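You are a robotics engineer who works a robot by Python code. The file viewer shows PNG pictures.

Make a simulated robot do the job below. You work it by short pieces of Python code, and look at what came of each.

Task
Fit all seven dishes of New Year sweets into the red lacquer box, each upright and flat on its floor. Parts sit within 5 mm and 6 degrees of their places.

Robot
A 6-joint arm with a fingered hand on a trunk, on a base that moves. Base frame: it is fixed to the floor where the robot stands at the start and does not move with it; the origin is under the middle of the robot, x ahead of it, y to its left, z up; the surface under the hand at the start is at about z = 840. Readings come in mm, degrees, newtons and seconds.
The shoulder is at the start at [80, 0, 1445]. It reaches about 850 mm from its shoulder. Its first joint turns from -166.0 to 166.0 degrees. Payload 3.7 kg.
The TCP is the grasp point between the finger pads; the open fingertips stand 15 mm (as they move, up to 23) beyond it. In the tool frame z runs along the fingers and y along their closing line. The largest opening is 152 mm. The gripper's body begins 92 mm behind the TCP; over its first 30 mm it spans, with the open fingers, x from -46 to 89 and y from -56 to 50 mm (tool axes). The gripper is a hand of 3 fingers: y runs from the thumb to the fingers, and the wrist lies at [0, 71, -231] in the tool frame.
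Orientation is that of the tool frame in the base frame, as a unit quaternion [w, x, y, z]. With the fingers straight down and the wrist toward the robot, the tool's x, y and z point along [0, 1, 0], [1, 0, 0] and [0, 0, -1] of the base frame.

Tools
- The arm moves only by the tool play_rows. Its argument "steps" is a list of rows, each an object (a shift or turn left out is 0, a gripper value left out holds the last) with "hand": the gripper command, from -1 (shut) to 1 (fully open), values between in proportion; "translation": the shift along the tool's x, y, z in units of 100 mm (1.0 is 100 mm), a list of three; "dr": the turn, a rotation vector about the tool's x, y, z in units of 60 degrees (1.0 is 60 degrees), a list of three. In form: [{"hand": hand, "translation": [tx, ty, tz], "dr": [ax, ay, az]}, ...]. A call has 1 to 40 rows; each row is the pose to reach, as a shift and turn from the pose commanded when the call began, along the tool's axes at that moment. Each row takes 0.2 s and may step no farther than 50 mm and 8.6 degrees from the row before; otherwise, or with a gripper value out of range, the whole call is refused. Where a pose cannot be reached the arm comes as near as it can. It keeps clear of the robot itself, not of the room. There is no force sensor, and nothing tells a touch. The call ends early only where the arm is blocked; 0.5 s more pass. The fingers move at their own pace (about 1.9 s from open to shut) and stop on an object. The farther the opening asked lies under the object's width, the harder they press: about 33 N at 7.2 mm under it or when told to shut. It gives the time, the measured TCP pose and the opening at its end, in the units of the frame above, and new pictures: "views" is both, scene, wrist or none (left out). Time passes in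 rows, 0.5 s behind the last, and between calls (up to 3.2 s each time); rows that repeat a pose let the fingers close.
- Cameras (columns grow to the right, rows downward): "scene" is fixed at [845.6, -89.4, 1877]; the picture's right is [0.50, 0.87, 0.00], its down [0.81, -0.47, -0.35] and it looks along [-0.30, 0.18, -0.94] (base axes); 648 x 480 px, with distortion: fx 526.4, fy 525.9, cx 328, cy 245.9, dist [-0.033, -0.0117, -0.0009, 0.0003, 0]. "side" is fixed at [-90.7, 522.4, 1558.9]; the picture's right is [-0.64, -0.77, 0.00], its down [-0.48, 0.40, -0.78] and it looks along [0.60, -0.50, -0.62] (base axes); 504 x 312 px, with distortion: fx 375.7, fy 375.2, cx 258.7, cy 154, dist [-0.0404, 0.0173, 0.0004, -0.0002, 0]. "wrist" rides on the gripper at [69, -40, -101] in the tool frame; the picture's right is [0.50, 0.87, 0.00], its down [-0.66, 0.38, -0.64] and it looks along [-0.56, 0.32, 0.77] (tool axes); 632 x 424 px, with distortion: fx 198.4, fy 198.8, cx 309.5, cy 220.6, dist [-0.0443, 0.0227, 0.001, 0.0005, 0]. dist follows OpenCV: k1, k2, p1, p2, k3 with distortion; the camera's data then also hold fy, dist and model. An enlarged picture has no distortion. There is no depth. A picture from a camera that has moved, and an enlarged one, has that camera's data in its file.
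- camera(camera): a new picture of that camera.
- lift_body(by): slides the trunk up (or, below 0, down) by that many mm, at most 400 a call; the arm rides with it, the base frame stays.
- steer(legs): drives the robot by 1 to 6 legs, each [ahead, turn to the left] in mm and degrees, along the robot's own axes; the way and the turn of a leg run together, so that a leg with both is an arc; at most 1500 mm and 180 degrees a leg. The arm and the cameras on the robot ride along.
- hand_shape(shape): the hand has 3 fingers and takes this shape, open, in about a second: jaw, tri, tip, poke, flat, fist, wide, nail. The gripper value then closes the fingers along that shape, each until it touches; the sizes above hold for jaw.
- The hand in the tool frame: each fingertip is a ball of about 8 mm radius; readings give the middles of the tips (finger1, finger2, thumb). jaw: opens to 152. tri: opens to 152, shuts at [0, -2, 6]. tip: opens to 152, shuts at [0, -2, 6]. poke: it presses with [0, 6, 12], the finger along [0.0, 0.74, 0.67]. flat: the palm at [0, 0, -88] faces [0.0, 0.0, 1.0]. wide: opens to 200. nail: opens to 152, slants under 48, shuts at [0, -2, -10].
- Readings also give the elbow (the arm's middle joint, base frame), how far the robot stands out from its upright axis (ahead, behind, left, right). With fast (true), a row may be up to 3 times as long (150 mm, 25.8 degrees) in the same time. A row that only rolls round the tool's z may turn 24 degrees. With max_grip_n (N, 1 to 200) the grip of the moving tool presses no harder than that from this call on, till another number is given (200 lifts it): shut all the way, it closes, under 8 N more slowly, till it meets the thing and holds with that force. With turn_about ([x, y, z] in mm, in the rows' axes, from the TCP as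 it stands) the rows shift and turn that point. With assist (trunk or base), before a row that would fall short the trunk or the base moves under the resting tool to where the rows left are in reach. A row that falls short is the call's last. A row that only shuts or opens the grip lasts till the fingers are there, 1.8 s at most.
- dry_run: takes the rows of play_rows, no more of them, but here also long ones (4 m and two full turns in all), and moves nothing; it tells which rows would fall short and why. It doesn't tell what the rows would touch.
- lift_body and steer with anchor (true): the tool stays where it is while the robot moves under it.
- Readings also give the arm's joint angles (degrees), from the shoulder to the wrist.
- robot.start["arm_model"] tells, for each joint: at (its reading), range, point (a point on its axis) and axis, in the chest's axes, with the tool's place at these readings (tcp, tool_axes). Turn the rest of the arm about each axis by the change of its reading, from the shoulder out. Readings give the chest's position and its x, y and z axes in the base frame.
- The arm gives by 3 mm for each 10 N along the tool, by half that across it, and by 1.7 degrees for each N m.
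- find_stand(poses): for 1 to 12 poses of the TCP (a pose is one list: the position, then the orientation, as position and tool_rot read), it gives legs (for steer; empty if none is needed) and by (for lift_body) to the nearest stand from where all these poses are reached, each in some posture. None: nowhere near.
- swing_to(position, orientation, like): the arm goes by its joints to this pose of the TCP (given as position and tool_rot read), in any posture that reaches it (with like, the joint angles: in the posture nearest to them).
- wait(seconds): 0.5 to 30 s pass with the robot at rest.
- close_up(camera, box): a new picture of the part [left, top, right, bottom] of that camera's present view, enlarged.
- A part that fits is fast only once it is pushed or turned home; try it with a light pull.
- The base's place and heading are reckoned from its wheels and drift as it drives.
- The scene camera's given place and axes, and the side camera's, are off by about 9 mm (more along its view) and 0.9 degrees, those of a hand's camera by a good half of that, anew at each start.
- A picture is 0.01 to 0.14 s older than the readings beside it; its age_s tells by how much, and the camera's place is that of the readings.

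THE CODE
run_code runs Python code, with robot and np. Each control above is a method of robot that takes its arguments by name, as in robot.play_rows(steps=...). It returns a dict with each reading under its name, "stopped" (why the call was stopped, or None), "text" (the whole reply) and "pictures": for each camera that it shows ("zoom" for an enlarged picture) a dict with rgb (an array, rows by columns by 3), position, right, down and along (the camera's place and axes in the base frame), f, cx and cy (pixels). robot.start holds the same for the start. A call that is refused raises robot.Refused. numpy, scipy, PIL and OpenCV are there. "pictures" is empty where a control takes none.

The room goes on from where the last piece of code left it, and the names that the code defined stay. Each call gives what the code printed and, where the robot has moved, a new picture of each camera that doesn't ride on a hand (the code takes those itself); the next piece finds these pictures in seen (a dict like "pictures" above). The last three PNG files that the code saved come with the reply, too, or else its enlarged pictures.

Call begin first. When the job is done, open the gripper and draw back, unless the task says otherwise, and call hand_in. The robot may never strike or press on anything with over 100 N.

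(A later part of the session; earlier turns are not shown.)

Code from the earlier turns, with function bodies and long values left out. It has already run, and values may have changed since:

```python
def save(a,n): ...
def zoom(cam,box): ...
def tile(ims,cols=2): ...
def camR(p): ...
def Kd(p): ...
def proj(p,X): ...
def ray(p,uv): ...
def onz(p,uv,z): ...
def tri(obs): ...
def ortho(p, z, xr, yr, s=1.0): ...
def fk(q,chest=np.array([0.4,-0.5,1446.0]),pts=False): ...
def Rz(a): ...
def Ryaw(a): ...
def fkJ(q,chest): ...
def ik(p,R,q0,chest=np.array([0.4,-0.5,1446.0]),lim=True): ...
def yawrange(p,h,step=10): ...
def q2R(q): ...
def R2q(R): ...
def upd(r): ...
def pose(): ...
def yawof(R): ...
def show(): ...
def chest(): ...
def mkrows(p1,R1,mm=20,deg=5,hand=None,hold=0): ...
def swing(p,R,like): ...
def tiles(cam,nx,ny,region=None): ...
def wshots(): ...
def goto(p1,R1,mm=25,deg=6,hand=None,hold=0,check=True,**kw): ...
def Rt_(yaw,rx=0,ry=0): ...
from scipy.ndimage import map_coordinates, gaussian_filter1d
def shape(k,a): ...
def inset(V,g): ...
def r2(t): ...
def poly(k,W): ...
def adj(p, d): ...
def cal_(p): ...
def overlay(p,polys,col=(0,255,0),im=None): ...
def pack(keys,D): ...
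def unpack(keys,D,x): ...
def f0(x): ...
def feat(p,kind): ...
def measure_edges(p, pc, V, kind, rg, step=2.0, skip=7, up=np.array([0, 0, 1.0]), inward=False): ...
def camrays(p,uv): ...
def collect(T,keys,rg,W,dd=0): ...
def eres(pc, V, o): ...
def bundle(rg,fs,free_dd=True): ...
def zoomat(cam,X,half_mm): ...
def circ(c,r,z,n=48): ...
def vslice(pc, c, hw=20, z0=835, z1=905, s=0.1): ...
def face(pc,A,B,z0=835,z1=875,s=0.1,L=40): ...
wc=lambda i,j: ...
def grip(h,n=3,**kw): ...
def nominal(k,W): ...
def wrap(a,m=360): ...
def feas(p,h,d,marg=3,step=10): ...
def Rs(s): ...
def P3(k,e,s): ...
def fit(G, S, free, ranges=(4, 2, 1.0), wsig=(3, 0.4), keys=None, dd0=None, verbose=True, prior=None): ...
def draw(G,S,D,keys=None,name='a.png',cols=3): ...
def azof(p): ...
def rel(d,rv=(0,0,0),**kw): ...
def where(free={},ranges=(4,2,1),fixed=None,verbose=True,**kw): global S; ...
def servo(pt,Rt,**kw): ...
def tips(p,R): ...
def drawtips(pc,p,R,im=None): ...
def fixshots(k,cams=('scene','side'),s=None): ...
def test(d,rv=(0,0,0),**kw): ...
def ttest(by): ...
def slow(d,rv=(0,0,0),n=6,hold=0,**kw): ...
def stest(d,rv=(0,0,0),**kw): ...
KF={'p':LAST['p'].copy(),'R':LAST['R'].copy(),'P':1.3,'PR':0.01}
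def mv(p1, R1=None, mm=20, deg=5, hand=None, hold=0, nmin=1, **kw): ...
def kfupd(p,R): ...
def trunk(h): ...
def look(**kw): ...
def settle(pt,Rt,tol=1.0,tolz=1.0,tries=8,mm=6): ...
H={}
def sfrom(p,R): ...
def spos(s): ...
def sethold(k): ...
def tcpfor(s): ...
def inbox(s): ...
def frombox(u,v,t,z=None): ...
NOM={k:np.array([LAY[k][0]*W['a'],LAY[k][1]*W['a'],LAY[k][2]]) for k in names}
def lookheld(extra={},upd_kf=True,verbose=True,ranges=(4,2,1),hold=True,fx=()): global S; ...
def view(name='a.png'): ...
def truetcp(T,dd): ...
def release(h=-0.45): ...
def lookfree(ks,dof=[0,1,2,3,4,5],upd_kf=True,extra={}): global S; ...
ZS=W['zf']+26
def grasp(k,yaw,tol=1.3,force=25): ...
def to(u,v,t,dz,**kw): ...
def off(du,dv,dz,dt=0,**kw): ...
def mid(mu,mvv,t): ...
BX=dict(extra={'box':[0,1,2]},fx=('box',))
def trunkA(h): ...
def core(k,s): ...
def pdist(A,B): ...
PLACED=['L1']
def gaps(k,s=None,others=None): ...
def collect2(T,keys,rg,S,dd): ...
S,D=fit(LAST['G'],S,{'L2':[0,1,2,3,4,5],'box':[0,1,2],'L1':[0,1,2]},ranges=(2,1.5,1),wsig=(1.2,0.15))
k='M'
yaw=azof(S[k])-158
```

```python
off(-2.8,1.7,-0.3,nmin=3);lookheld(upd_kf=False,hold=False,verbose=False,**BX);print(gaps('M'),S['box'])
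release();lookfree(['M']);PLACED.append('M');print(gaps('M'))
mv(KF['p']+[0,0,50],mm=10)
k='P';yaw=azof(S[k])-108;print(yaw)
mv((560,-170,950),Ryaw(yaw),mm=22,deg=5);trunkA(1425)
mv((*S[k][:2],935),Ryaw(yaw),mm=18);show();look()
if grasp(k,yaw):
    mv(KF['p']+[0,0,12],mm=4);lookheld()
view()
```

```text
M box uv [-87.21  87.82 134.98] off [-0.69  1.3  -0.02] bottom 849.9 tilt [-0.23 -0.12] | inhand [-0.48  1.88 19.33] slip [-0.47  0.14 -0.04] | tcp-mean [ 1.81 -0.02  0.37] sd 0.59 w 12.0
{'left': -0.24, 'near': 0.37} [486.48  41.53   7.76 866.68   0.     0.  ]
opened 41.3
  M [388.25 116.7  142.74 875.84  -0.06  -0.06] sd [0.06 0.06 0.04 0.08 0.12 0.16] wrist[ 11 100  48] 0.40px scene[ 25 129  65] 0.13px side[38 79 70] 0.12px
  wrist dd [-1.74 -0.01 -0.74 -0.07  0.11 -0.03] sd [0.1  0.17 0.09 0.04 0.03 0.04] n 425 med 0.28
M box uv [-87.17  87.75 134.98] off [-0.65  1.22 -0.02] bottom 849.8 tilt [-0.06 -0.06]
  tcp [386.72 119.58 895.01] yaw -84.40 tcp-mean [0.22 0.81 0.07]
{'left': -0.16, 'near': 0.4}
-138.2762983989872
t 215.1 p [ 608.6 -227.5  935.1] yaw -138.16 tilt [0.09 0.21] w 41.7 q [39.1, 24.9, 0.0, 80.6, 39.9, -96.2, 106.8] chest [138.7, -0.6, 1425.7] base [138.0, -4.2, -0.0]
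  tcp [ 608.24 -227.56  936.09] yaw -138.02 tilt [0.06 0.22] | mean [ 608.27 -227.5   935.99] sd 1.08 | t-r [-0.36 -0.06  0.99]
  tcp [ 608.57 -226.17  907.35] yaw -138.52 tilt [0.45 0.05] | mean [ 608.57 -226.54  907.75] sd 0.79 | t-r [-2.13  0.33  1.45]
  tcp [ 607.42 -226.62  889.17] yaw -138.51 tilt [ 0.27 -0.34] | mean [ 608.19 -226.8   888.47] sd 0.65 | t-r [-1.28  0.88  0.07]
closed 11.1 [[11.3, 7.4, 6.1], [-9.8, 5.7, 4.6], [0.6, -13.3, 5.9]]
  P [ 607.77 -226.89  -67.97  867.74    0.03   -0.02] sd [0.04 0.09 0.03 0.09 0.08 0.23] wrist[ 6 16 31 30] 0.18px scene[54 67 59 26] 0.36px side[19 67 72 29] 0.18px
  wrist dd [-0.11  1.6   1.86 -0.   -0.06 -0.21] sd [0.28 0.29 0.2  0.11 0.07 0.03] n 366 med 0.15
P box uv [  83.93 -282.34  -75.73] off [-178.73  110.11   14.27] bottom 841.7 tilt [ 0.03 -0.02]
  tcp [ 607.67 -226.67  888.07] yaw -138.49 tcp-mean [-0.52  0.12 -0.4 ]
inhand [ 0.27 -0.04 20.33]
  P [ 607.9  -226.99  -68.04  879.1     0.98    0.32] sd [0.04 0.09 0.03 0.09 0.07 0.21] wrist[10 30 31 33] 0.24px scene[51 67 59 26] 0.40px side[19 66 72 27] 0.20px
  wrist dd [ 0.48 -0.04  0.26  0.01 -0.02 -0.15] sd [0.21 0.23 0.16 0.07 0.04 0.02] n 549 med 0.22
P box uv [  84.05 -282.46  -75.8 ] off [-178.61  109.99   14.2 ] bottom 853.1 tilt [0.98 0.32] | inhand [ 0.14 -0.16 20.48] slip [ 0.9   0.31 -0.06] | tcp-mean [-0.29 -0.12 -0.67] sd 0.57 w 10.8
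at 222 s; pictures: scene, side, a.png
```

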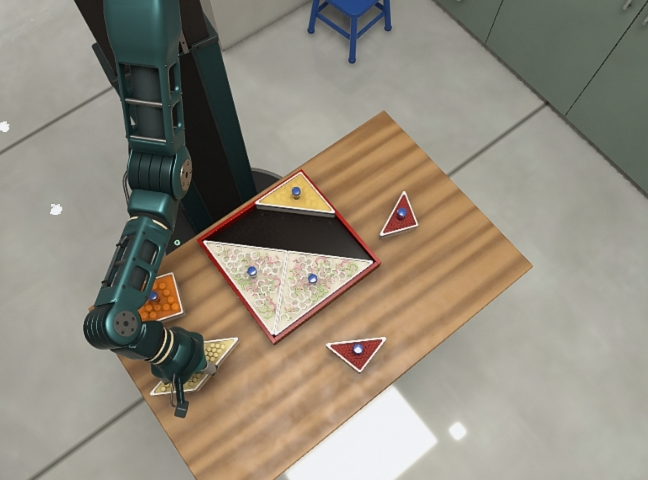

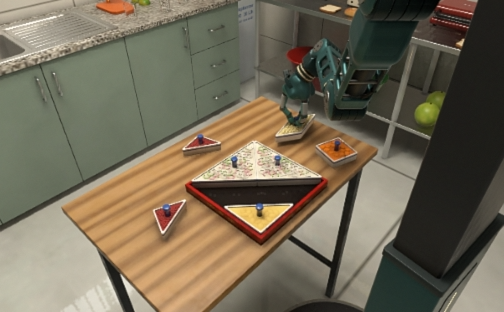

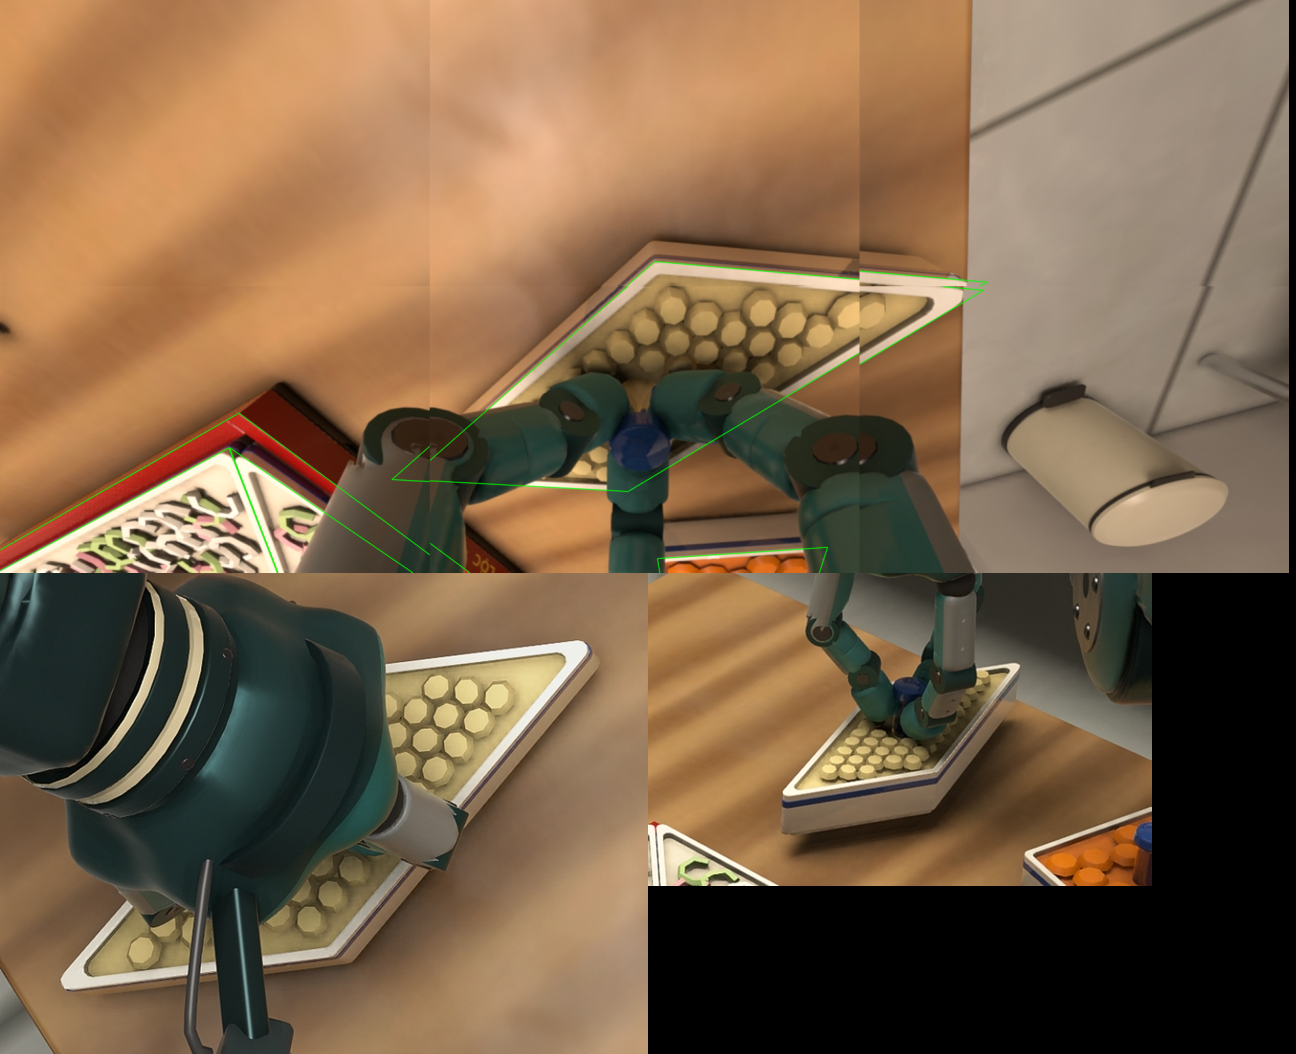

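```python
def best(k,du,dv,dirv,span=6):
    dirv=np.array(dirv,float)/np.linalg.norm(dirv);ts=np.arange(-span,span,0.1)
    g=[min(gaps(k,NOM[k]+np.r_[np.array([du,dv])+t*dirv,0]).values()) for t in ts];t=ts[int(np.argmax(g))]
    o=np.array([du,dv])+t*dirv;print('best',o,gaps(k,NOM[k]+np.r_[o,0]));return o
o=best('P',8,8,(1,-1))
trunk(1474);mv(KF['p']+[0,0,22],mm=10)
off(*o,72,mm=18,deg=4);show();lookheld(verbose=False)
off(*o,45,mm=8);lookheld(verbose=False);print(gaps('P'))
off(*o,32,mm=5);lookheld();print(gaps('P'));view()
```

```text
best [8.28 7.72] {'near': 9.36, 'right': 13.25, 'L1': 2.89, 'M': 2.84}
DRY: would fall short: row 17, 18, 19, 20 (row 17: the arm would meet the robot's body; short by 9.0 mm and 0.0 degrees; no clear posture reaches the last pose from here; it does with the base -100.0 mm ahead and 0.0 to the left; it does with the tool turned by [-7.0, 13.0, 0.0] degrees about the base axes; with assist the robot looks for a place from which the rows are in reach)
fingertips at the last pose, as now bent (base frame): [[402.0, -8.0, 961.0], [393.0, 11.0, 962.0], [415.0, 11.0, 962.0]]
Traceback (most recent call last):
  File "code46", line 8, in <module>
    off(*o,72,mm=18,deg=4);show();lookheld(verbose=False)
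    ~~~^^^^^^^^^^^^^^^^^^^
  File "code33", line 4, in off
    n=NOM[H['k']];return to(n[0]+du,n[1]+dv,n[2]+dt,dz,**kw)
                         ~~^^^^^^^^^^^^^^^^^^^^^^^^^^^^^^^^^
  File "code33", line 2, in to
    def to(u,v,t,dz,**kw): return mv(*tcpfor(frombox(u,v,t,ZS+dz)),**kw)
                                  ~~^^^^^^^^^^^^^^^^^^^^^^^^^^^^^^^^^^^^
  File "code26", line 13, in mv
    if 'every row is in reach' not in dr['text']: print('DRY:',dr['text']);raise RuntimeError('unreachable')
                                                                           ^^^^^^^^^^^^^^^^^^^^^^^^^^^^^^^^^
RuntimeError: unreachable
at 224 s; pictures: scene, side
```

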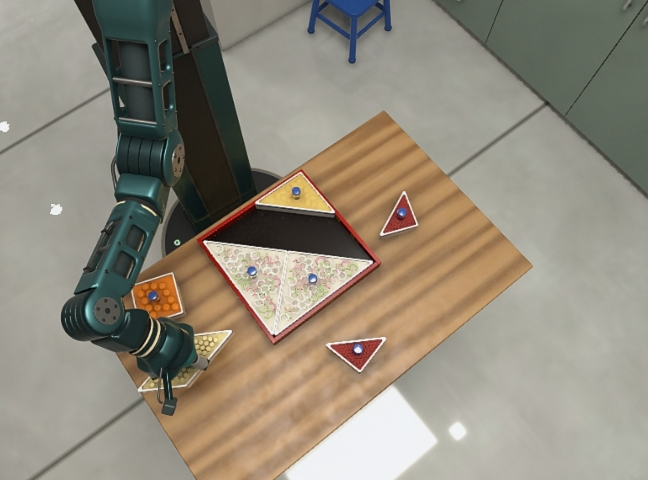

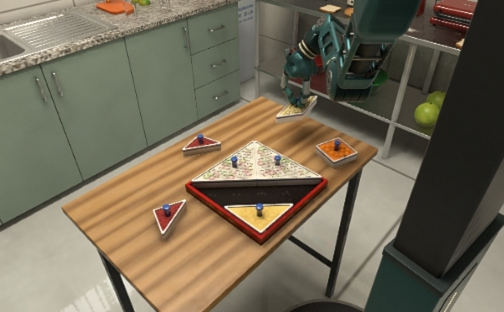

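```python
def drive(d):
    p0,Ra=pose();upd(robot.steer(legs=[[float(d),0]]));p1,Rb=pose()
    KF['p']=KF['p']+p1-p0;KF['R']=Rz(yawof(Rb)-yawof(Ra))@KF['R'];KF['P']+=9;KF['PR']+=0.1;show()
drive(-70);lookheld()
off(*o,72,mm=18,deg=4);show();lookheld(verbose=False)
off(*o,45,mm=8);lookheld(verbose=False);print(gaps('P'))
off(*o,32,mm=5);lookheld();print(gaps('P'));view()
```

```text
t 225.4 p [ 537.7 -226.2  972.2] yaw -138.52 tilt [-0.09 -0.21] w 10.9 q [38.8, 24.3, 0.0, 78.5, 39.1, -93.7, 105.6] chest [65.2, 0.2, 1473.5] base [68.4, 0.4, -0.0]
  P [ 534.11 -225.94  -68.1   951.77    1.41    0.17] sd [0.04 0.08 0.04 0.08 0.06 0.19] wrist[ 0 29 33 33] 0.27px scene[53 67 65 24] 0.34px side[11 66 72 31] 0.24px
  wrist dd [ 0.95  2.69  1.24  0.21 -0.03  0.03] sd [0.07 0.1  0.09 0.02 0.01 0.01] n 1359 med 0.30
P box uv [  11.08 -271.46  -75.87] off [108.42 120.99  14.13] bottom 925.8 tilt [1.41 0.17] | inhand [-0.26 -0.12 20.31] slip [ 0.63  0.26 -0.1 ] | tcp-mean [-0.27 -0.17  0.04] sd 1.07 w 10.9
t 229.3 p [404.4   5.  966.9] yaw -152.67 tilt [-0.54 -1.55] w 11.2 q [6.2, -15.4, 0.0, 127.1, 19.8, -78.0, 147.9] chest [68.0, 1.3, 1473.5] base [68.6, 0.4, -0.0]
P box uv [-85.69 -25.79 -90.13] off [11.65  6.66 -0.13] bottom 921.1 tilt [0.39 0.65] | inhand [-0.11 -0.05 20.29] slip [ 0.39  0.37 -0.14] | tcp-mean [ 1.26 -0.15 -0.31] sd 0.92 w 11.2
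P box uv [-86.62 -23.7  -90.12] off [10.71  8.75 -0.12] bottom 894.6 tilt [0.15 0.15] | inhand [-0.16  0.03 20.37] slip [-0.02 -0.15 -0.  ] | tcp-mean [ 1.49  0.77 -0.17] sd 0.72 w 11.2
{'near': 11.6, 'right': 14.34, 'L1': 1.94, 'M': 3.86}
  P [402.48   5.21 -82.36 908.96   0.14  -0.12] sd [0.04 0.08 0.03 0.05 0.05 0.17] wrist[ 0 31 26 41] 0.29px scene[38 67 51 38] 0.30px side[33 61 69 39] 0.14px
  wrist dd [-0.86  0.28 -0.28 -0.06  0.09 -0.06] sd [0.09 0.1  0.07 0.04 0.02 0.02] n 782 med 0.32
P box uv [-88.13 -24.64 -90.12] off [ 9.21  7.8  -0.12] bottom 883.0 tilt [ 0.14 -0.12] | inhand [ 0.32 -0.32 19.62] slip [-0.03 -0.31  0.02] | tcp-mean [0.31 0.27 0.18] sd 0.61 w 11.2
{'near': 10.1, 'right': 13.4, 'L1': 2.34, 'M': 3.46}
at 232 s; pictures: scene, side, a.png
```

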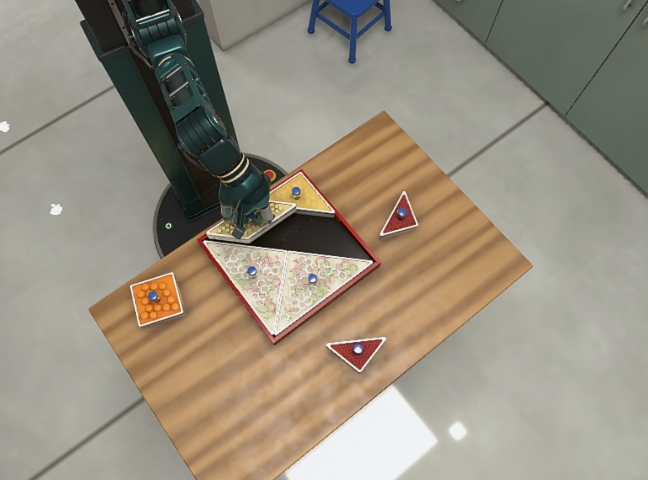

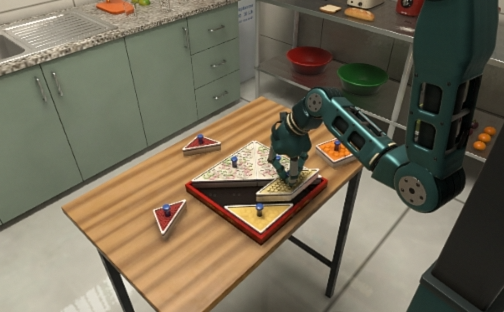

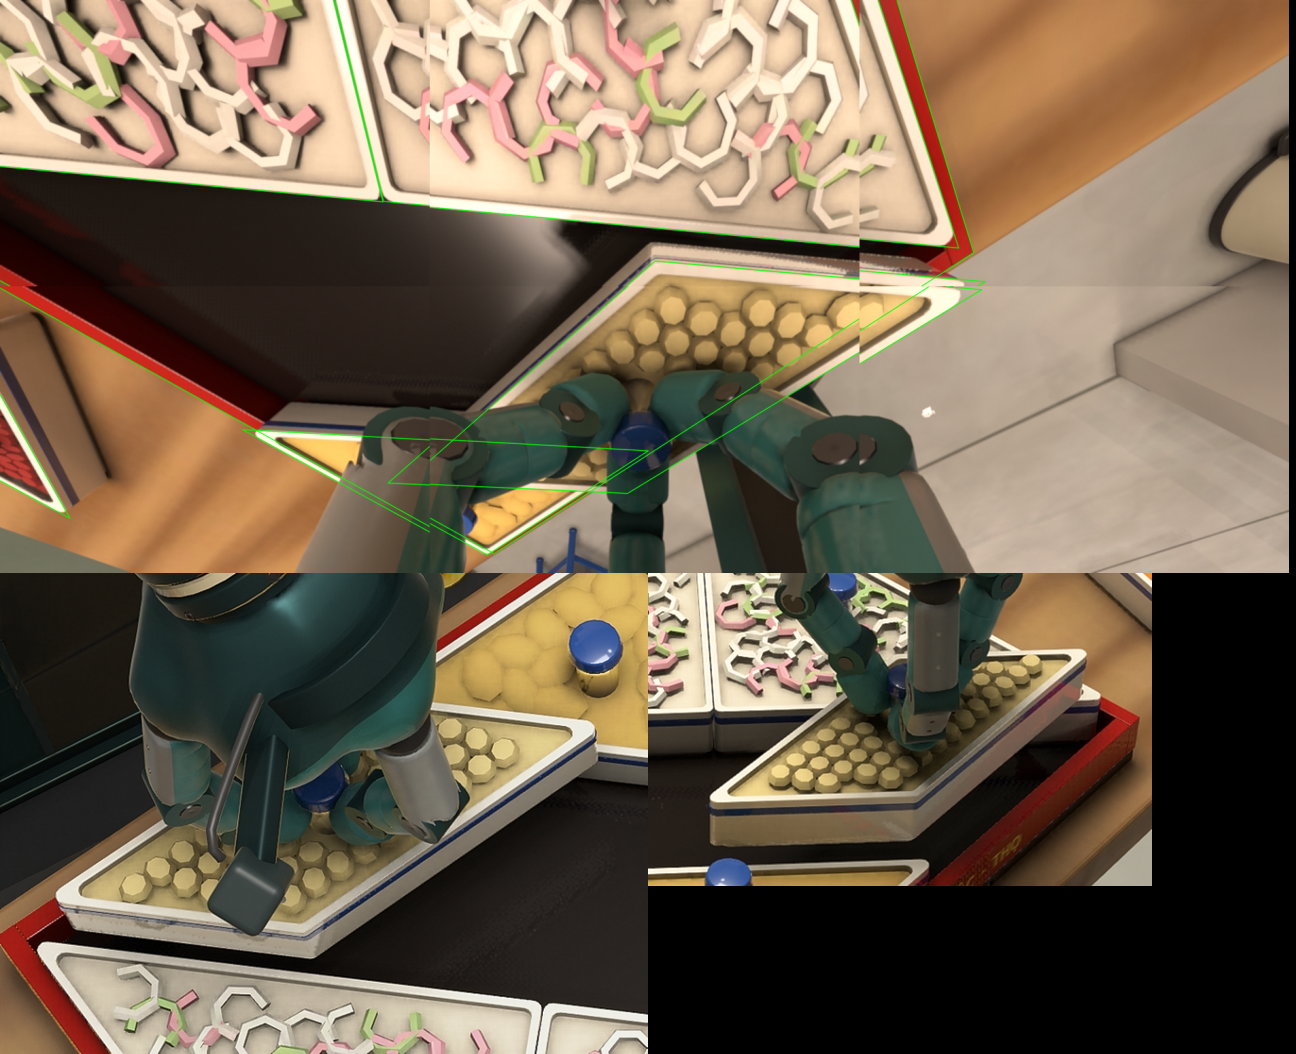

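```python
def enter(o,z1=22):
    k=H['k'];off(*o,z1,mm=3);lookheld(verbose=False,upd_kf=False,hold=False);g=gaps(k);print(g)
    ok=S[k][3]<ZS+z1+2.3 and np.abs(S[k][4:]).max()<1.5 and min(g.values())>-0.3
    print('entered' if ok else 'CHECK');return ok
if enter(o):
    off(*o,2.5,mm=4);lookheld(verbose=False);print(gaps('P'))
view()
```

```text
P box uv [-88.39 -24.59 -90.16] off [ 8.95  7.85 -0.16] bottom 871.9 tilt [0.14 0.48] | inhand [-0.1  -0.01 20.38] slip [-0.    0.63 -0.07] | tcp-mean [ 1.06 -0.03  0.67] sd 0.62 w 10.7
{'near': 9.77, 'right': 13.47, 'L1': 2.56, 'M': 3.24}
entered
P box uv [-89.43 -25.86 -90.15] off [ 7.91  6.59 -0.15] bottom 851.4 tilt [0.12 0.47] | inhand [-0.14  0.   20.38] slip [-0.03  0.6  -0.08] | tcp-mean [ 0.18 -1.12 -0.22] sd 0.55 w 10.7
{'near': 8.75, 'right': 12.2, 'L1': 2.4, 'M': 3.4}
at 236 s; pictures: scene, side, a.png
```

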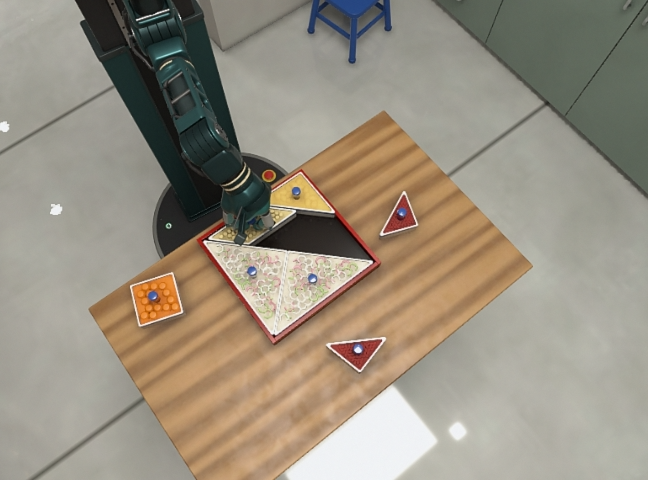

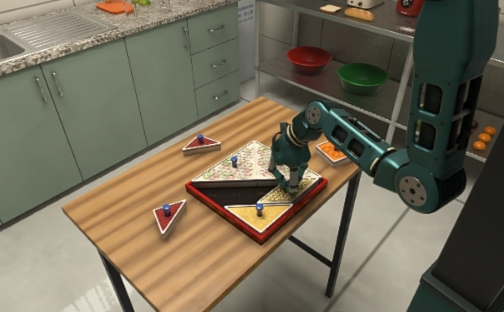

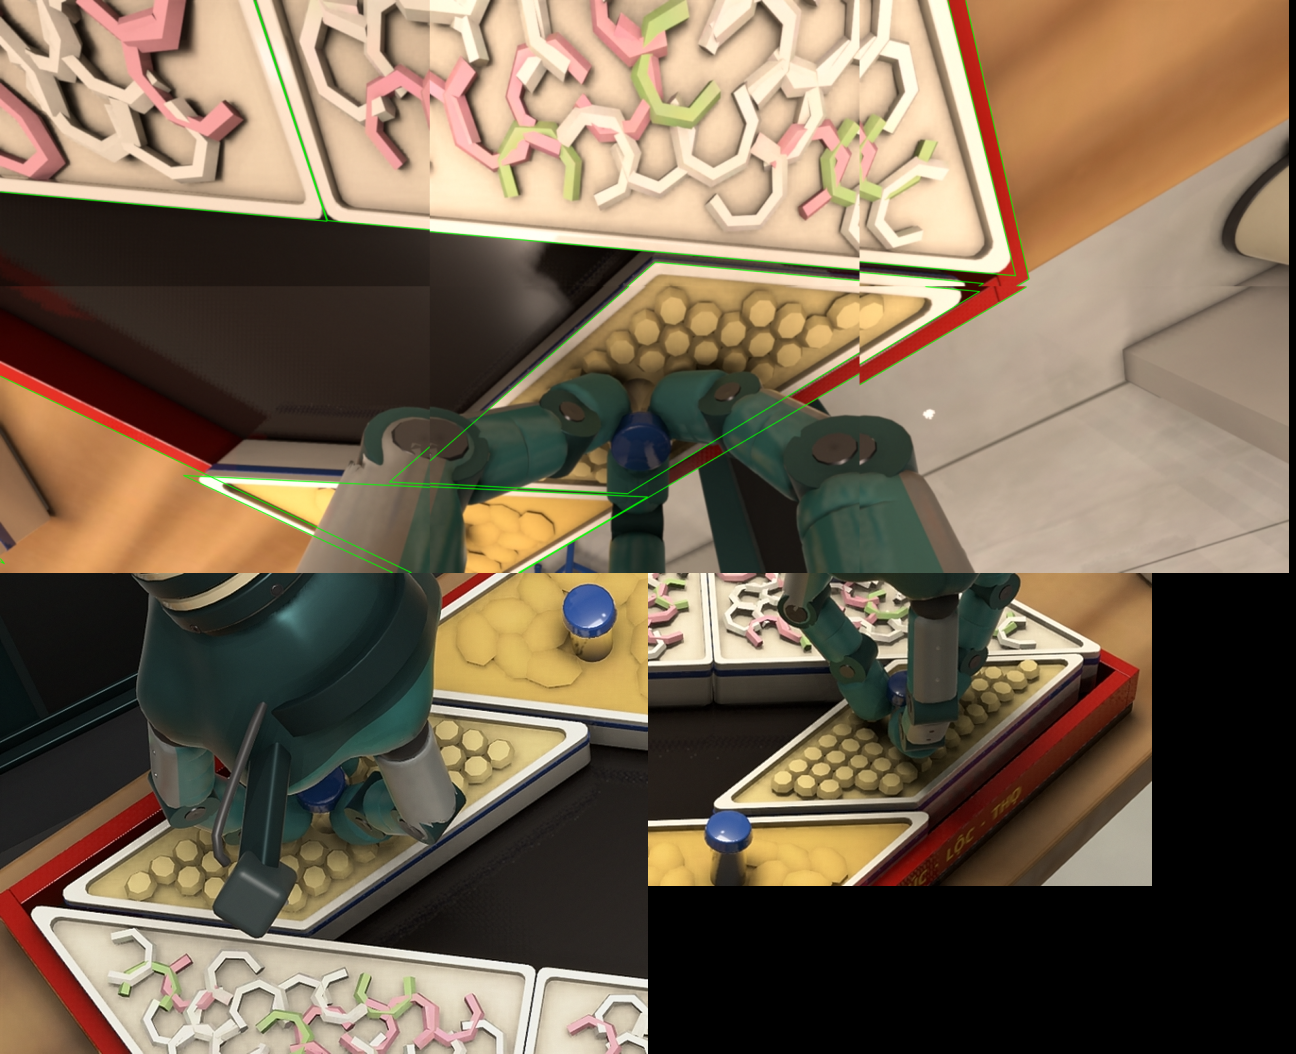

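```python
off(1,0.5,2,mm=2.5);off(-2.4,-1.0,-0.6,nmin=4);lookheld(upd_kf=False,hold=False,verbose=False,**BX);print(gaps('P'),S['box']);view()
```

```text
P box uv [-98.69 -33.78 -90.05] off [-1.35 -1.33 -0.05] bottom 850.6 tilt [ 0.18 -0.69] | inhand [-0.11 -0.24 20.28] slip [ 0.23 -0.61 -0.32] | tcp-mean [ 0.89 -0.27  1.15] sd 0.56 w 10.8
{'near': -0.35, 'right': 4.23, 'L1': 3.28, 'M': 2.52} [486.53  41.53   7.77 866.68   0.     0.  ]
at 239 s; pictures: scene, side, a.png
```

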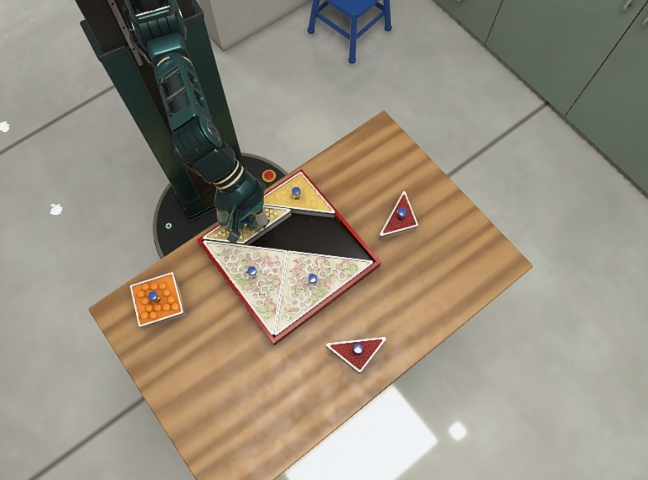

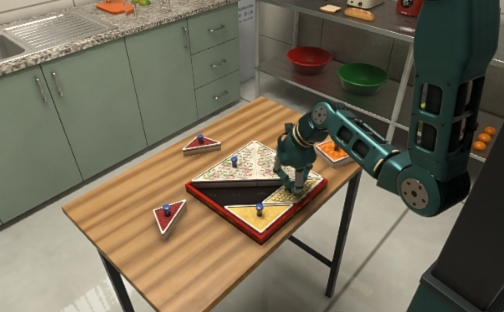

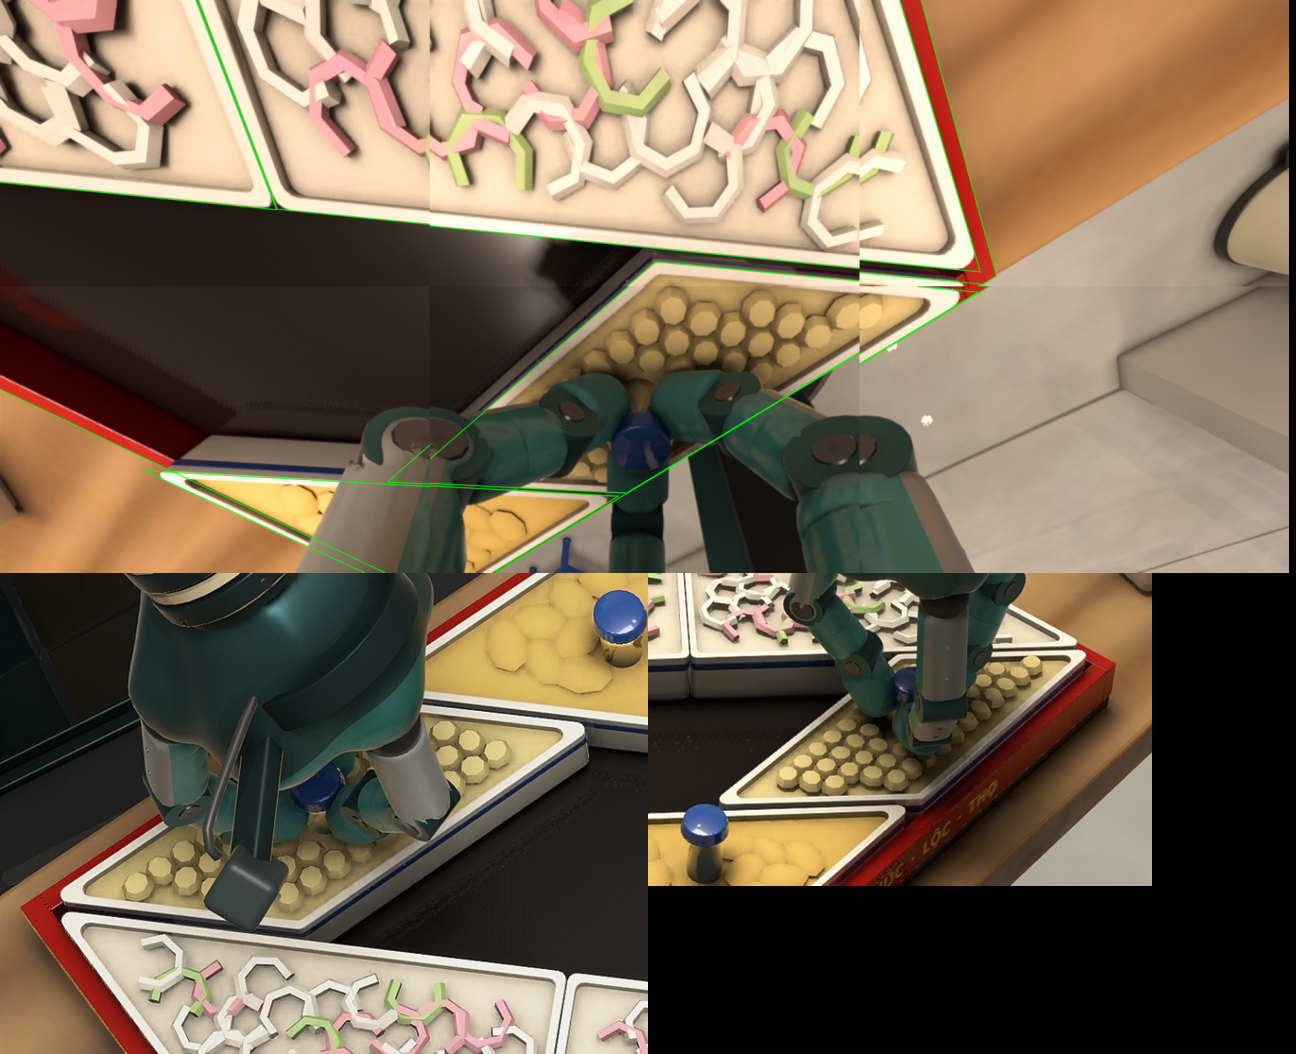

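```python
off(-1.8,-1.0,-2.0,nmin=3);lookheld(upd_kf=False,hold=False,verbose=False);print(gaps('P'))
release();lookfree(['P']);PLACED.append('P');print(gaps('P'))
mv(KF['p']+[0,0,50],mm=10)
k='S1';yaw=azof(S[k])-140;print(yaw)
mv((510,240,945),Ryaw(yaw),mm=22,deg=5);trunkA(1440)
mv((*S[k][:2],935),Ryaw(yaw),mm=18);show();look()
if grasp(k,yaw):
    mv(KF['p']+[0,0,12],mm=4);lookheld()
view()
```

```text
P box uv [-98.6  -34.   -90.05] off [-1.26 -1.55 -0.05] bottom 849.8 tilt [-0.04 -0.15] | inhand [-0.13 -0.12 20.19] slip [-0.02 -0.08 -0.33] | tcp-mean [ 0.47 -0.52  1.63] sd 0.56 w 10.8
{'near': -0.27, 'right': 4.01, 'L1': 3.07, 'M': 2.73}
opened 42.9
  P [393.59  -5.49 -82.27 875.84   0.02   0.18] sd [0.04 0.07 0.03 0.06 0.05 0.16] wrist[11 14 63 22] 0.17px scene[54 61 53 26] 0.34px side[33 70 67 27] 0.18px
  wrist dd [-0.13  0.62  1.87 -0.13  0.17 -0.02] sd [0.11 0.08 0.05 0.04 0.03 0.02] n 677 med 0.22
P box uv [-98.44 -34.02 -90.04] off [-1.1  -1.58 -0.04] bottom 849.8 tilt [0.02 0.18]
  tcp [391.8   -5.32 893.81] yaw -152.11 tcp-mean [-0.78 -0.72 -0.4 ]
{'near': -0.09, 'right': 3.98, 'L1': 2.94, 'M': 2.86}
-103.80074054442682
t 249.6 p [537.6 286.7 934.1] yaw -103.89 tilt [ 0.21 -0.14] w 42.9 q [-30.2, 23.4, 0.0, 79.3, 28.4, -74.3, 133.4] chest [65.8, 0.0, 1440.8] base [68.6, 0.4, -0.0]
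  tcp [536.58 285.64 934.5 ] yaw -103.96 tilt [ 0.15 -0.1 ] | mean [536.77 285.8  934.55] sd 1.08 | t-r [-1.02 -1.06  0.4 ]
  tcp [539.7  289.1  907.36] yaw -103.60 tilt [-0.16 -0.33] | mean [539.07 288.09 907.76] sd 0.79 | t-r [0.2  2.2  2.66]
  tcp [539.53 286.53 888.05] yaw -103.45 tilt [ 0.2 -0.1] | mean [538.84 286.96 888.1 ] sd 0.65 | t-r [-0.27 -0.17  0.15]
closed 11.7 [[9.6, 6.1, 4.6], [-11.1, 6.1, 6.0], [-0.1, -13.2, 5.5]]
  S1 [538.63 287.28  31.66 867.9    0.    -0.09] sd [0.23 0.18 0.2  0.29 0.44 1.01] wrist[ 6  0 12] 0.23px scene[ 0 16 16] 0.26px side[5 8 2] 0.15px
  wrist dd [-1.47 -1.25 -0.37 -0.02  0.06  0.07] sd [0.21 0.27 0.32 0.1  0.07 0.05] n 301 med 0.24
S1 box uv [ 84.83 236.45  23.89] off [ 128.1  -123.55   23.89] bottom 841.9 tilt [ 0.   -0.09]
  tcp [539.53 286.72 887.64] yaw -103.45 tcp-mean [ 0.69 -0.24 -0.46]
inhand [-1.08 -0.35 19.73]
  S1 [536.78 288.1   31.58 879.86  -0.32  -0.46] sd [0.22 0.17 0.19 0.31 0.43 0.97] wrist[ 9  0 20] 0.18px scene[ 0 16 14] 0.22px side[5 6 2] 0.12px
  wrist dd [-0.65  0.62 -0.15 -0.06  0.02  0.03] sd [0.18 0.27 0.3  0.08 0.06 0.05] n 389 med 0.26
S1 box uv [ 83.11 237.51  23.81] off [ 126.37 -122.49   23.81] bottom 853.9 tilt [-0.32 -0.46] | inhand [-1.03 -0.32 19.82] slip [-0.32 -0.38 -0.08] | tcp-mean [-0.89  0.47 -0.31] sd 0.57 w 11.7
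at 257 s; pictures: scene, side, a.png
```

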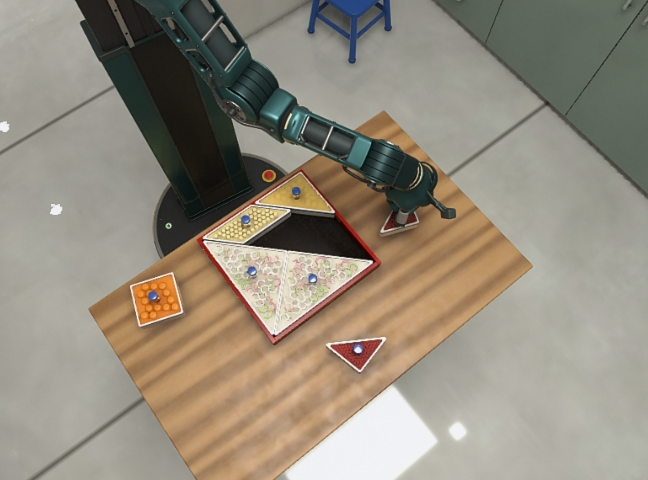

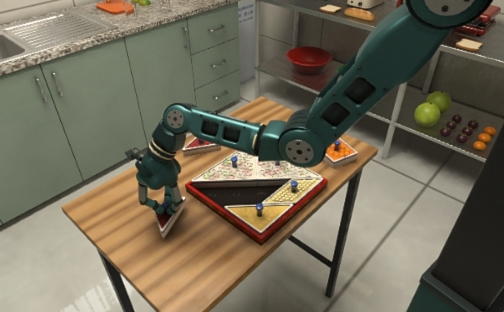

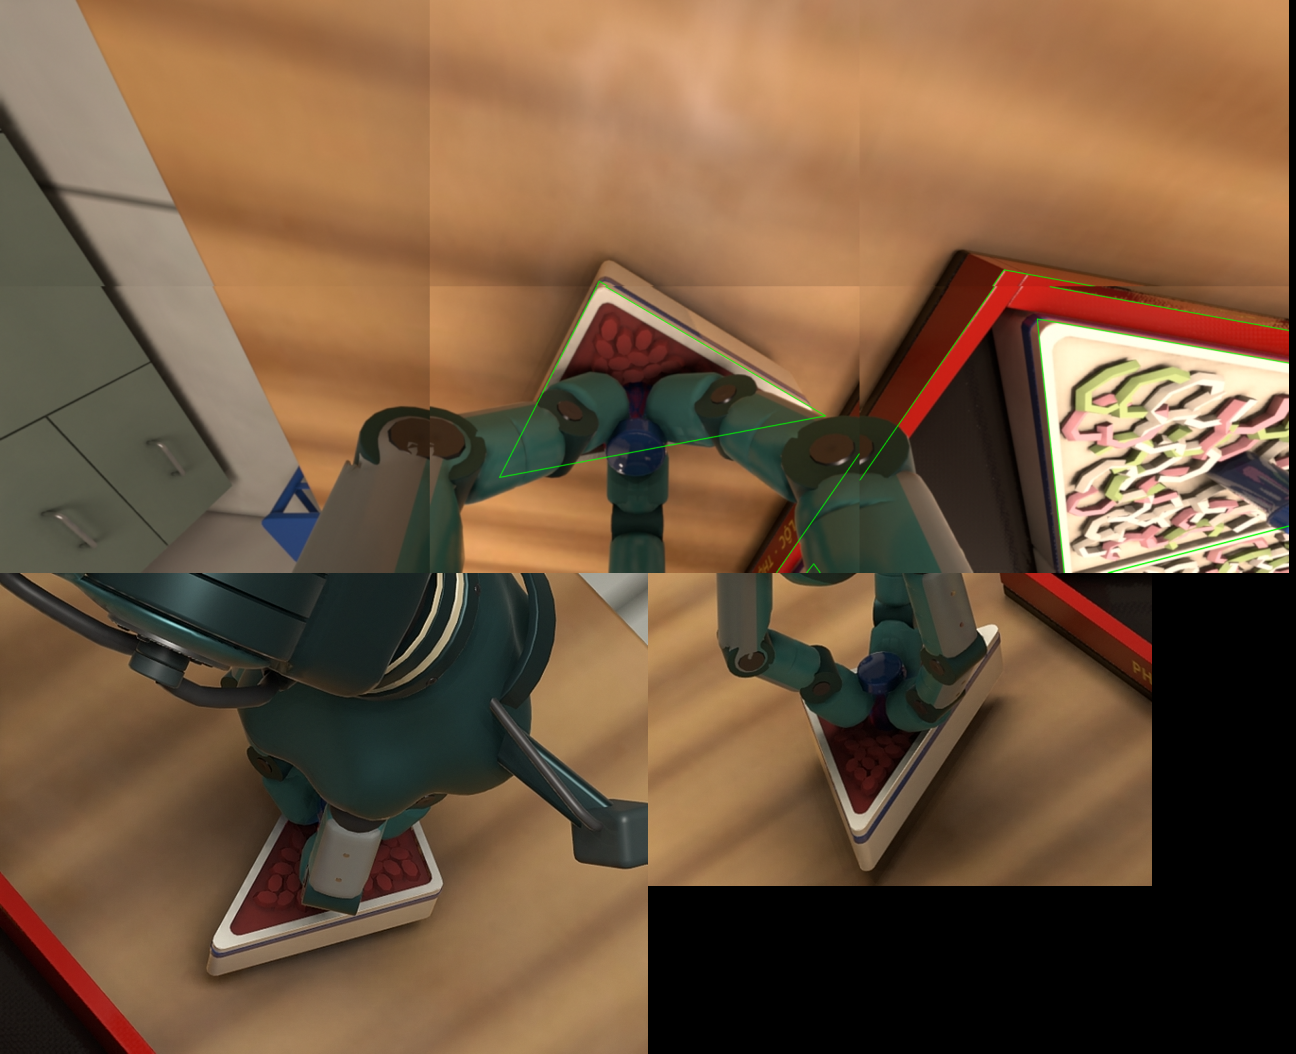

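```python
import inspect
def measure_edges(p,pc,V,kind,rg,step=2.0,skip=7,up=np.array([0,0,1.]),inward=False):
    F=feat(p,kind);H_,Wd=F.shape;out=[];R=camR(pc)
    ds=0.1;s=np.arange(-rg-3,rg+2,ds)
    for i in range(len(V)):
        A,B=V[i],V[(i+1)%len(V)];L=np.linalg.norm(B-A);e=(B-A)/L;n=np.cross(e,up)*(-1 if inward else 1)
        t=np.arange(skip,L-skip,step);C=A+t[:,None]*e
        C=C[(C-pc['position'])@R[2]>25]
        if not len(C): continue
        a=proj(pc,C+s[0]*n);b=proj(pc,C+s[-1]*n)
        ok=np.all((a>2)&(b>2)&(a<[Wd-3,H_-3])&(b<[Wd-3,H_-3]),1);C=C[ok]
        if not len(C): continue
        X=C[:,None,:]+s[None,:,None]*n
        uv=proj(pc,X)
        pr=map_coordinates(F,[uv[...,1],uv[...,0]],order=1)
        u0=proj(pc,C);te=proj(pc,C+e)-u0;te/=np.linalg.norm(te,axis=1)[:,None];tn=proj(pc,C+n)-u0
        ppm=np.abs(te[:,0]*tn[:,1]-te[:,1]*tn[:,0])
        for j in range(len(C)):
            if ppm[j]<0.6: continue
            sg=max(0.7/ppm[j],0.15)/ds
            g=-gaussian_filter1d(pr[j],sg,order=1)*sg*2.5
            w=int(np.clip(2.2*sg,5,16))
            pk=np.where((g[1:-1]>g[:-2])&(g[1:-1]>=g[2:])&(g[1:-1]>15)&(np.abs(s[1:-1])<=rg))[0]+1
            best_=None
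            for m in pk:
                ins=pr[j,max(0,m-max(22,w+3)):m-w].min();ou=pr[j,m+w:m+w+6].max() if m+w<len(s) else 255
                if kind=='w' and (ins<100 or ins-ou<(45 if ins>=150 else 38)): continue
                if kind=='r' and (ins<110 or ins-ou<35): continue
                sc=ins-ou+0.5*g[m]
                if best_ is None or sc>best_[0]: best_=(sc,m)
            if best_ is None: continue
            m=best_[1];d=0.5*(g[m-1]-g[m+1])/(g[m-1]-2*g[m]+g[m+1])
            out.append((i,*(uv[j,m]+d*(uv[j,m+1]-uv[j,m])),ppm[j]))
    return np.array(out).reshape(-1,4)
lookheld(upd_kf=False)
o=best('S1',8,9,(1,-1))
trunk(1474);mv(KF['p']+[0,0,34],mm=10)
off(*o,72,mm=18,deg=4);show();lookheld(verbose=False)
off(*o,45,mm=8);lookheld(verbose=False);print(gaps('S1'))
off(*o,32,mm=5);lookheld();print(gaps('S1'));view()
```

```text
S1 [536.92 288.06  31.47 879.93  -0.16  -0.97] sd [0.14 0.1  0.13 0.18 0.3  0.64] wrist[22  0 36] 0.18px scene[18 36 36] 0.20px side[34 18  2] 0.15px
  wrist dd [-0.59  0.54 -0.02 -0.07  0.03  0.04] sd [0.15 0.19 0.24 0.07 0.06 0.03] n 416 med 0.25
S1 box uv [ 83.25 237.46  23.71] off [ 126.51 -122.54   23.71] bottom 853.9 tilt [-0.16 -0.97] | inhand [-0.9  -0.41 19.61] slip [ 0.17 -0.51 -0.1 ] | tcp-mean [-0.89  0.38 -0.46] sd 0.57 w 11.7
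best [7.15 9.85] {'L1': 5.19, 'L2': 5.08, 'M': 5.03, 'P': 9.31}
t 263.7 p [447.6  44.  965.8] yaw -127.34 tilt [-0.8   0.15] w 12.0 q [2.9, -4.8, 0.0, 117.1, 32.3, -88.1, 130.7] chest [67.2, 1.1, 1473.8] base [68.6, 0.4, 0.1]
S1 box uv [-38.48   9.49  -0.08] off [ 4.78  9.49 -0.08] bottom 921.0 tilt [-0.3   0.81] | inhand [-0.91 -0.39 19.44] slip [-0.25  0.66 -0.02] | tcp-mean [-0.74 -0.21 -0.38] sd 0.93 w 12.0
S1 box uv [-36.75  11.48  -0.04] off [ 6.51 11.48 -0.04] bottom 894.3 tilt [0.13 0.35] | inhand [-1.05 -0.34 19.64] slip [-0.16  0.45  0.  ] | tcp-mean [-0.44  0.83 -0.27] sd 0.73 w 12.0
{'L1': 6.83, 'L2': 6.67, 'M': 3.45, 'P': 8.7}
  S1 [450.49  47.12   7.8  908.63   0.76  -0.36] sd [0.11 0.08 0.11 0.16 0.23 0.59] wrist[20  3 17] 0.12px scene[11  4 17] 0.28px side[41 41  4] 0.14px
  wrist dd [ 0.21  0.63 -0.41 -0.05  0.07 -0.12] sd [0.07 0.08 0.04 0.03 0.02 0.01] n 960 med 0.35
S1 box uv [-34.95  10.41   0.04] off [ 8.31 10.41  0.04] bottom 882.6 tilt [ 0.76 -0.36] | inhand [-0.81 -0.44 19.22] slip [ 0.65 -0.69  0.08] | tcp-mean [0.65 0.53 0.18] sd 0.62 w 12.6
{'L1': 4.74, 'L2': 4.67, 'M': 5.44, 'P': 10.44}
at 267 s; pictures: scene, side, a.png
```

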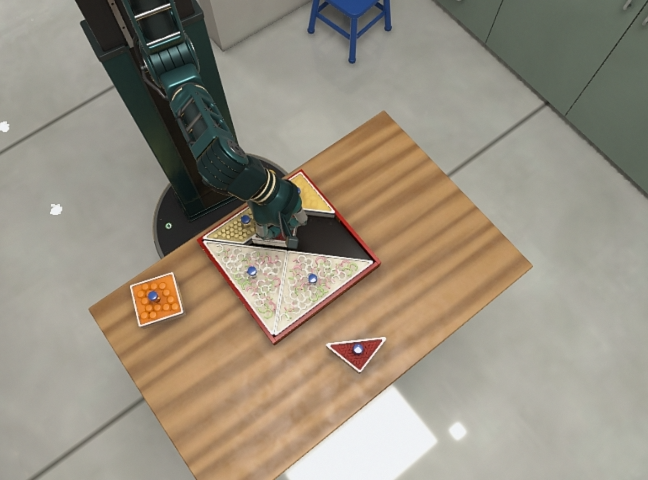

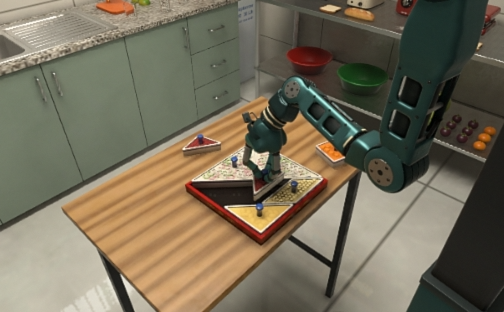

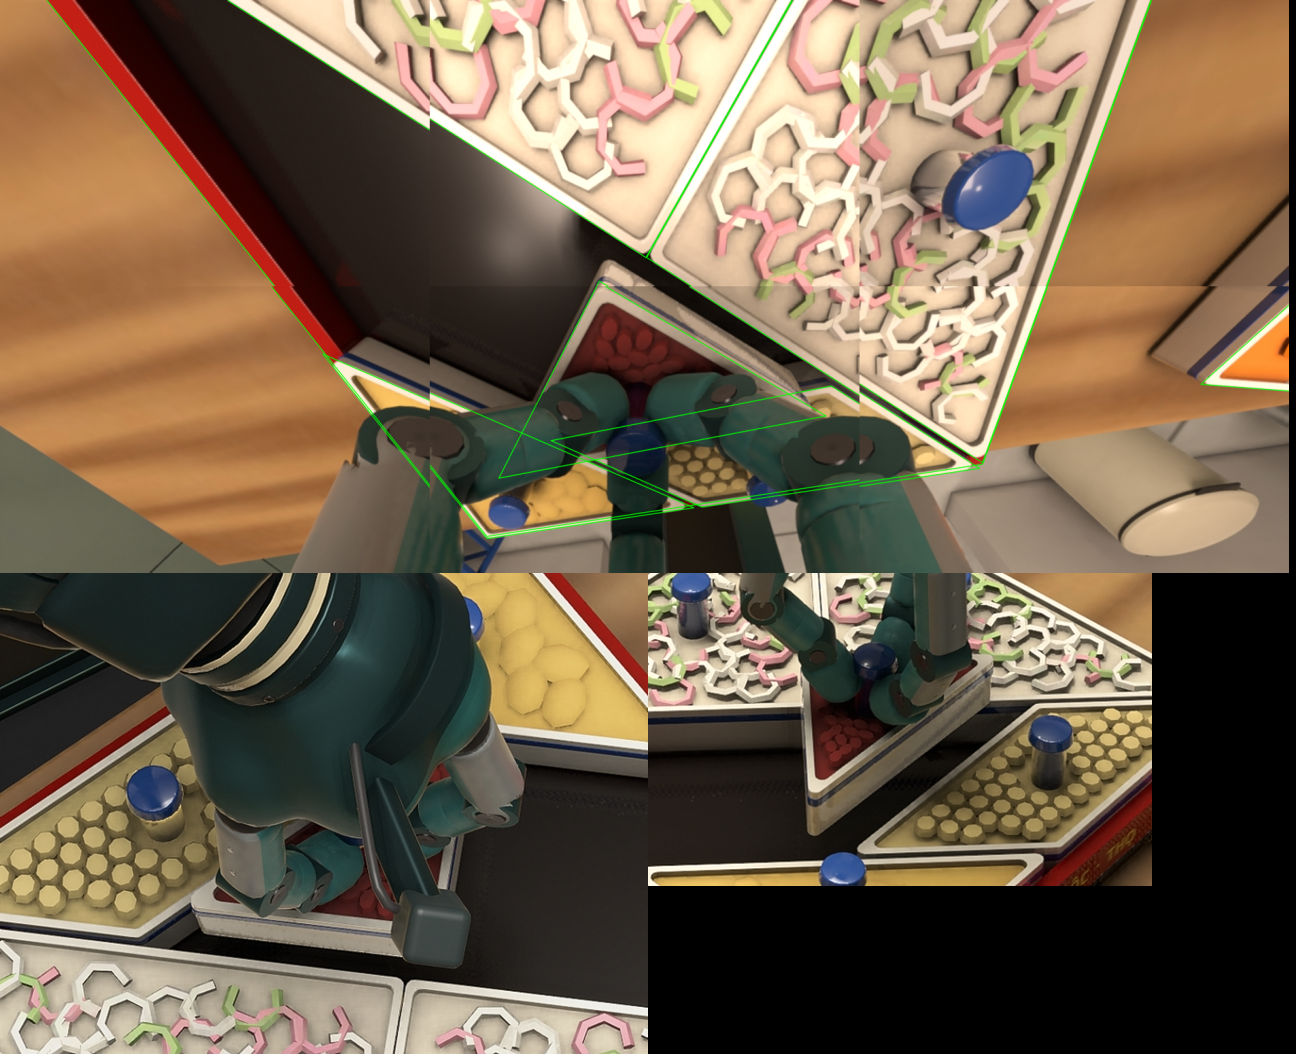

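```python
if enter(o):
    off(*o,2.5,mm=4);lookheld(verbose=False);print(gaps('S1'))
    off(0.5,1,2,mm=2.5);off(-2.6,-1.2,-0.8,nmin=4);lookheld(upd_kf=False,hold=False,verbose=True);print(gaps('S1'))
view()
```

```text
S1 box uv [-35.83   9.66   0.08] off [7.43 9.66 0.08] bottom 871.7 tilt [0.46 0.3 ] | inhand [-0.91 -0.39 19.28] slip [0.11 0.38 0.05] | tcp-mean [ 0.39 -0.28 -0.19] sd 0.62 w 12.6
{'L1': 4.79, 'L2': 4.78, 'M': 5.32, 'P': 9.52}
entered
S1 box uv [-35.39  10.02  -0.12] off [ 7.88 10.02 -0.12] bottom 852.7 tilt [ 0.18 -0.18] | inhand [-0.88 -0.5  19.22] slip [-0.13 -0.11 -0.16] | tcp-mean [0.53 0.06 0.21] sd 0.55 w 12.5
{'L1': 4.81, 'L2': 4.63, 'M': 5.48, 'P': 9.98}
  S1 [442.67  34.69   7.59 875.58  -0.05   0.43] sd [0.09 0.07 0.09 0.15 0.22 0.44] wrist[18  6 34] 0.15px scene[13  4 36] 0.22px side[50 40  4] 0.14px
  wrist dd [-0.74  0.37  0.78 -0.05  0.03 -0.06] sd [0.07 0.07 0.04 0.03 0.02 0.01] n 809 med 0.35
S1 box uv [-44.38  -0.85  -0.18] off [-1.12 -0.85 -0.18] bottom 849.6 tilt [-0.05  0.43] | inhand [-0.98 -0.35 19.07] slip [-0.26  0.57 -0.05] | tcp-mean [1.54 0.53 0.28] sd 0.56 w 12.7
{'L1': 3.44, 'L2': 3.27, 'M': 6.84, 'P': 0.93}
at 274 s; pictures: scene, side, a.png
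```

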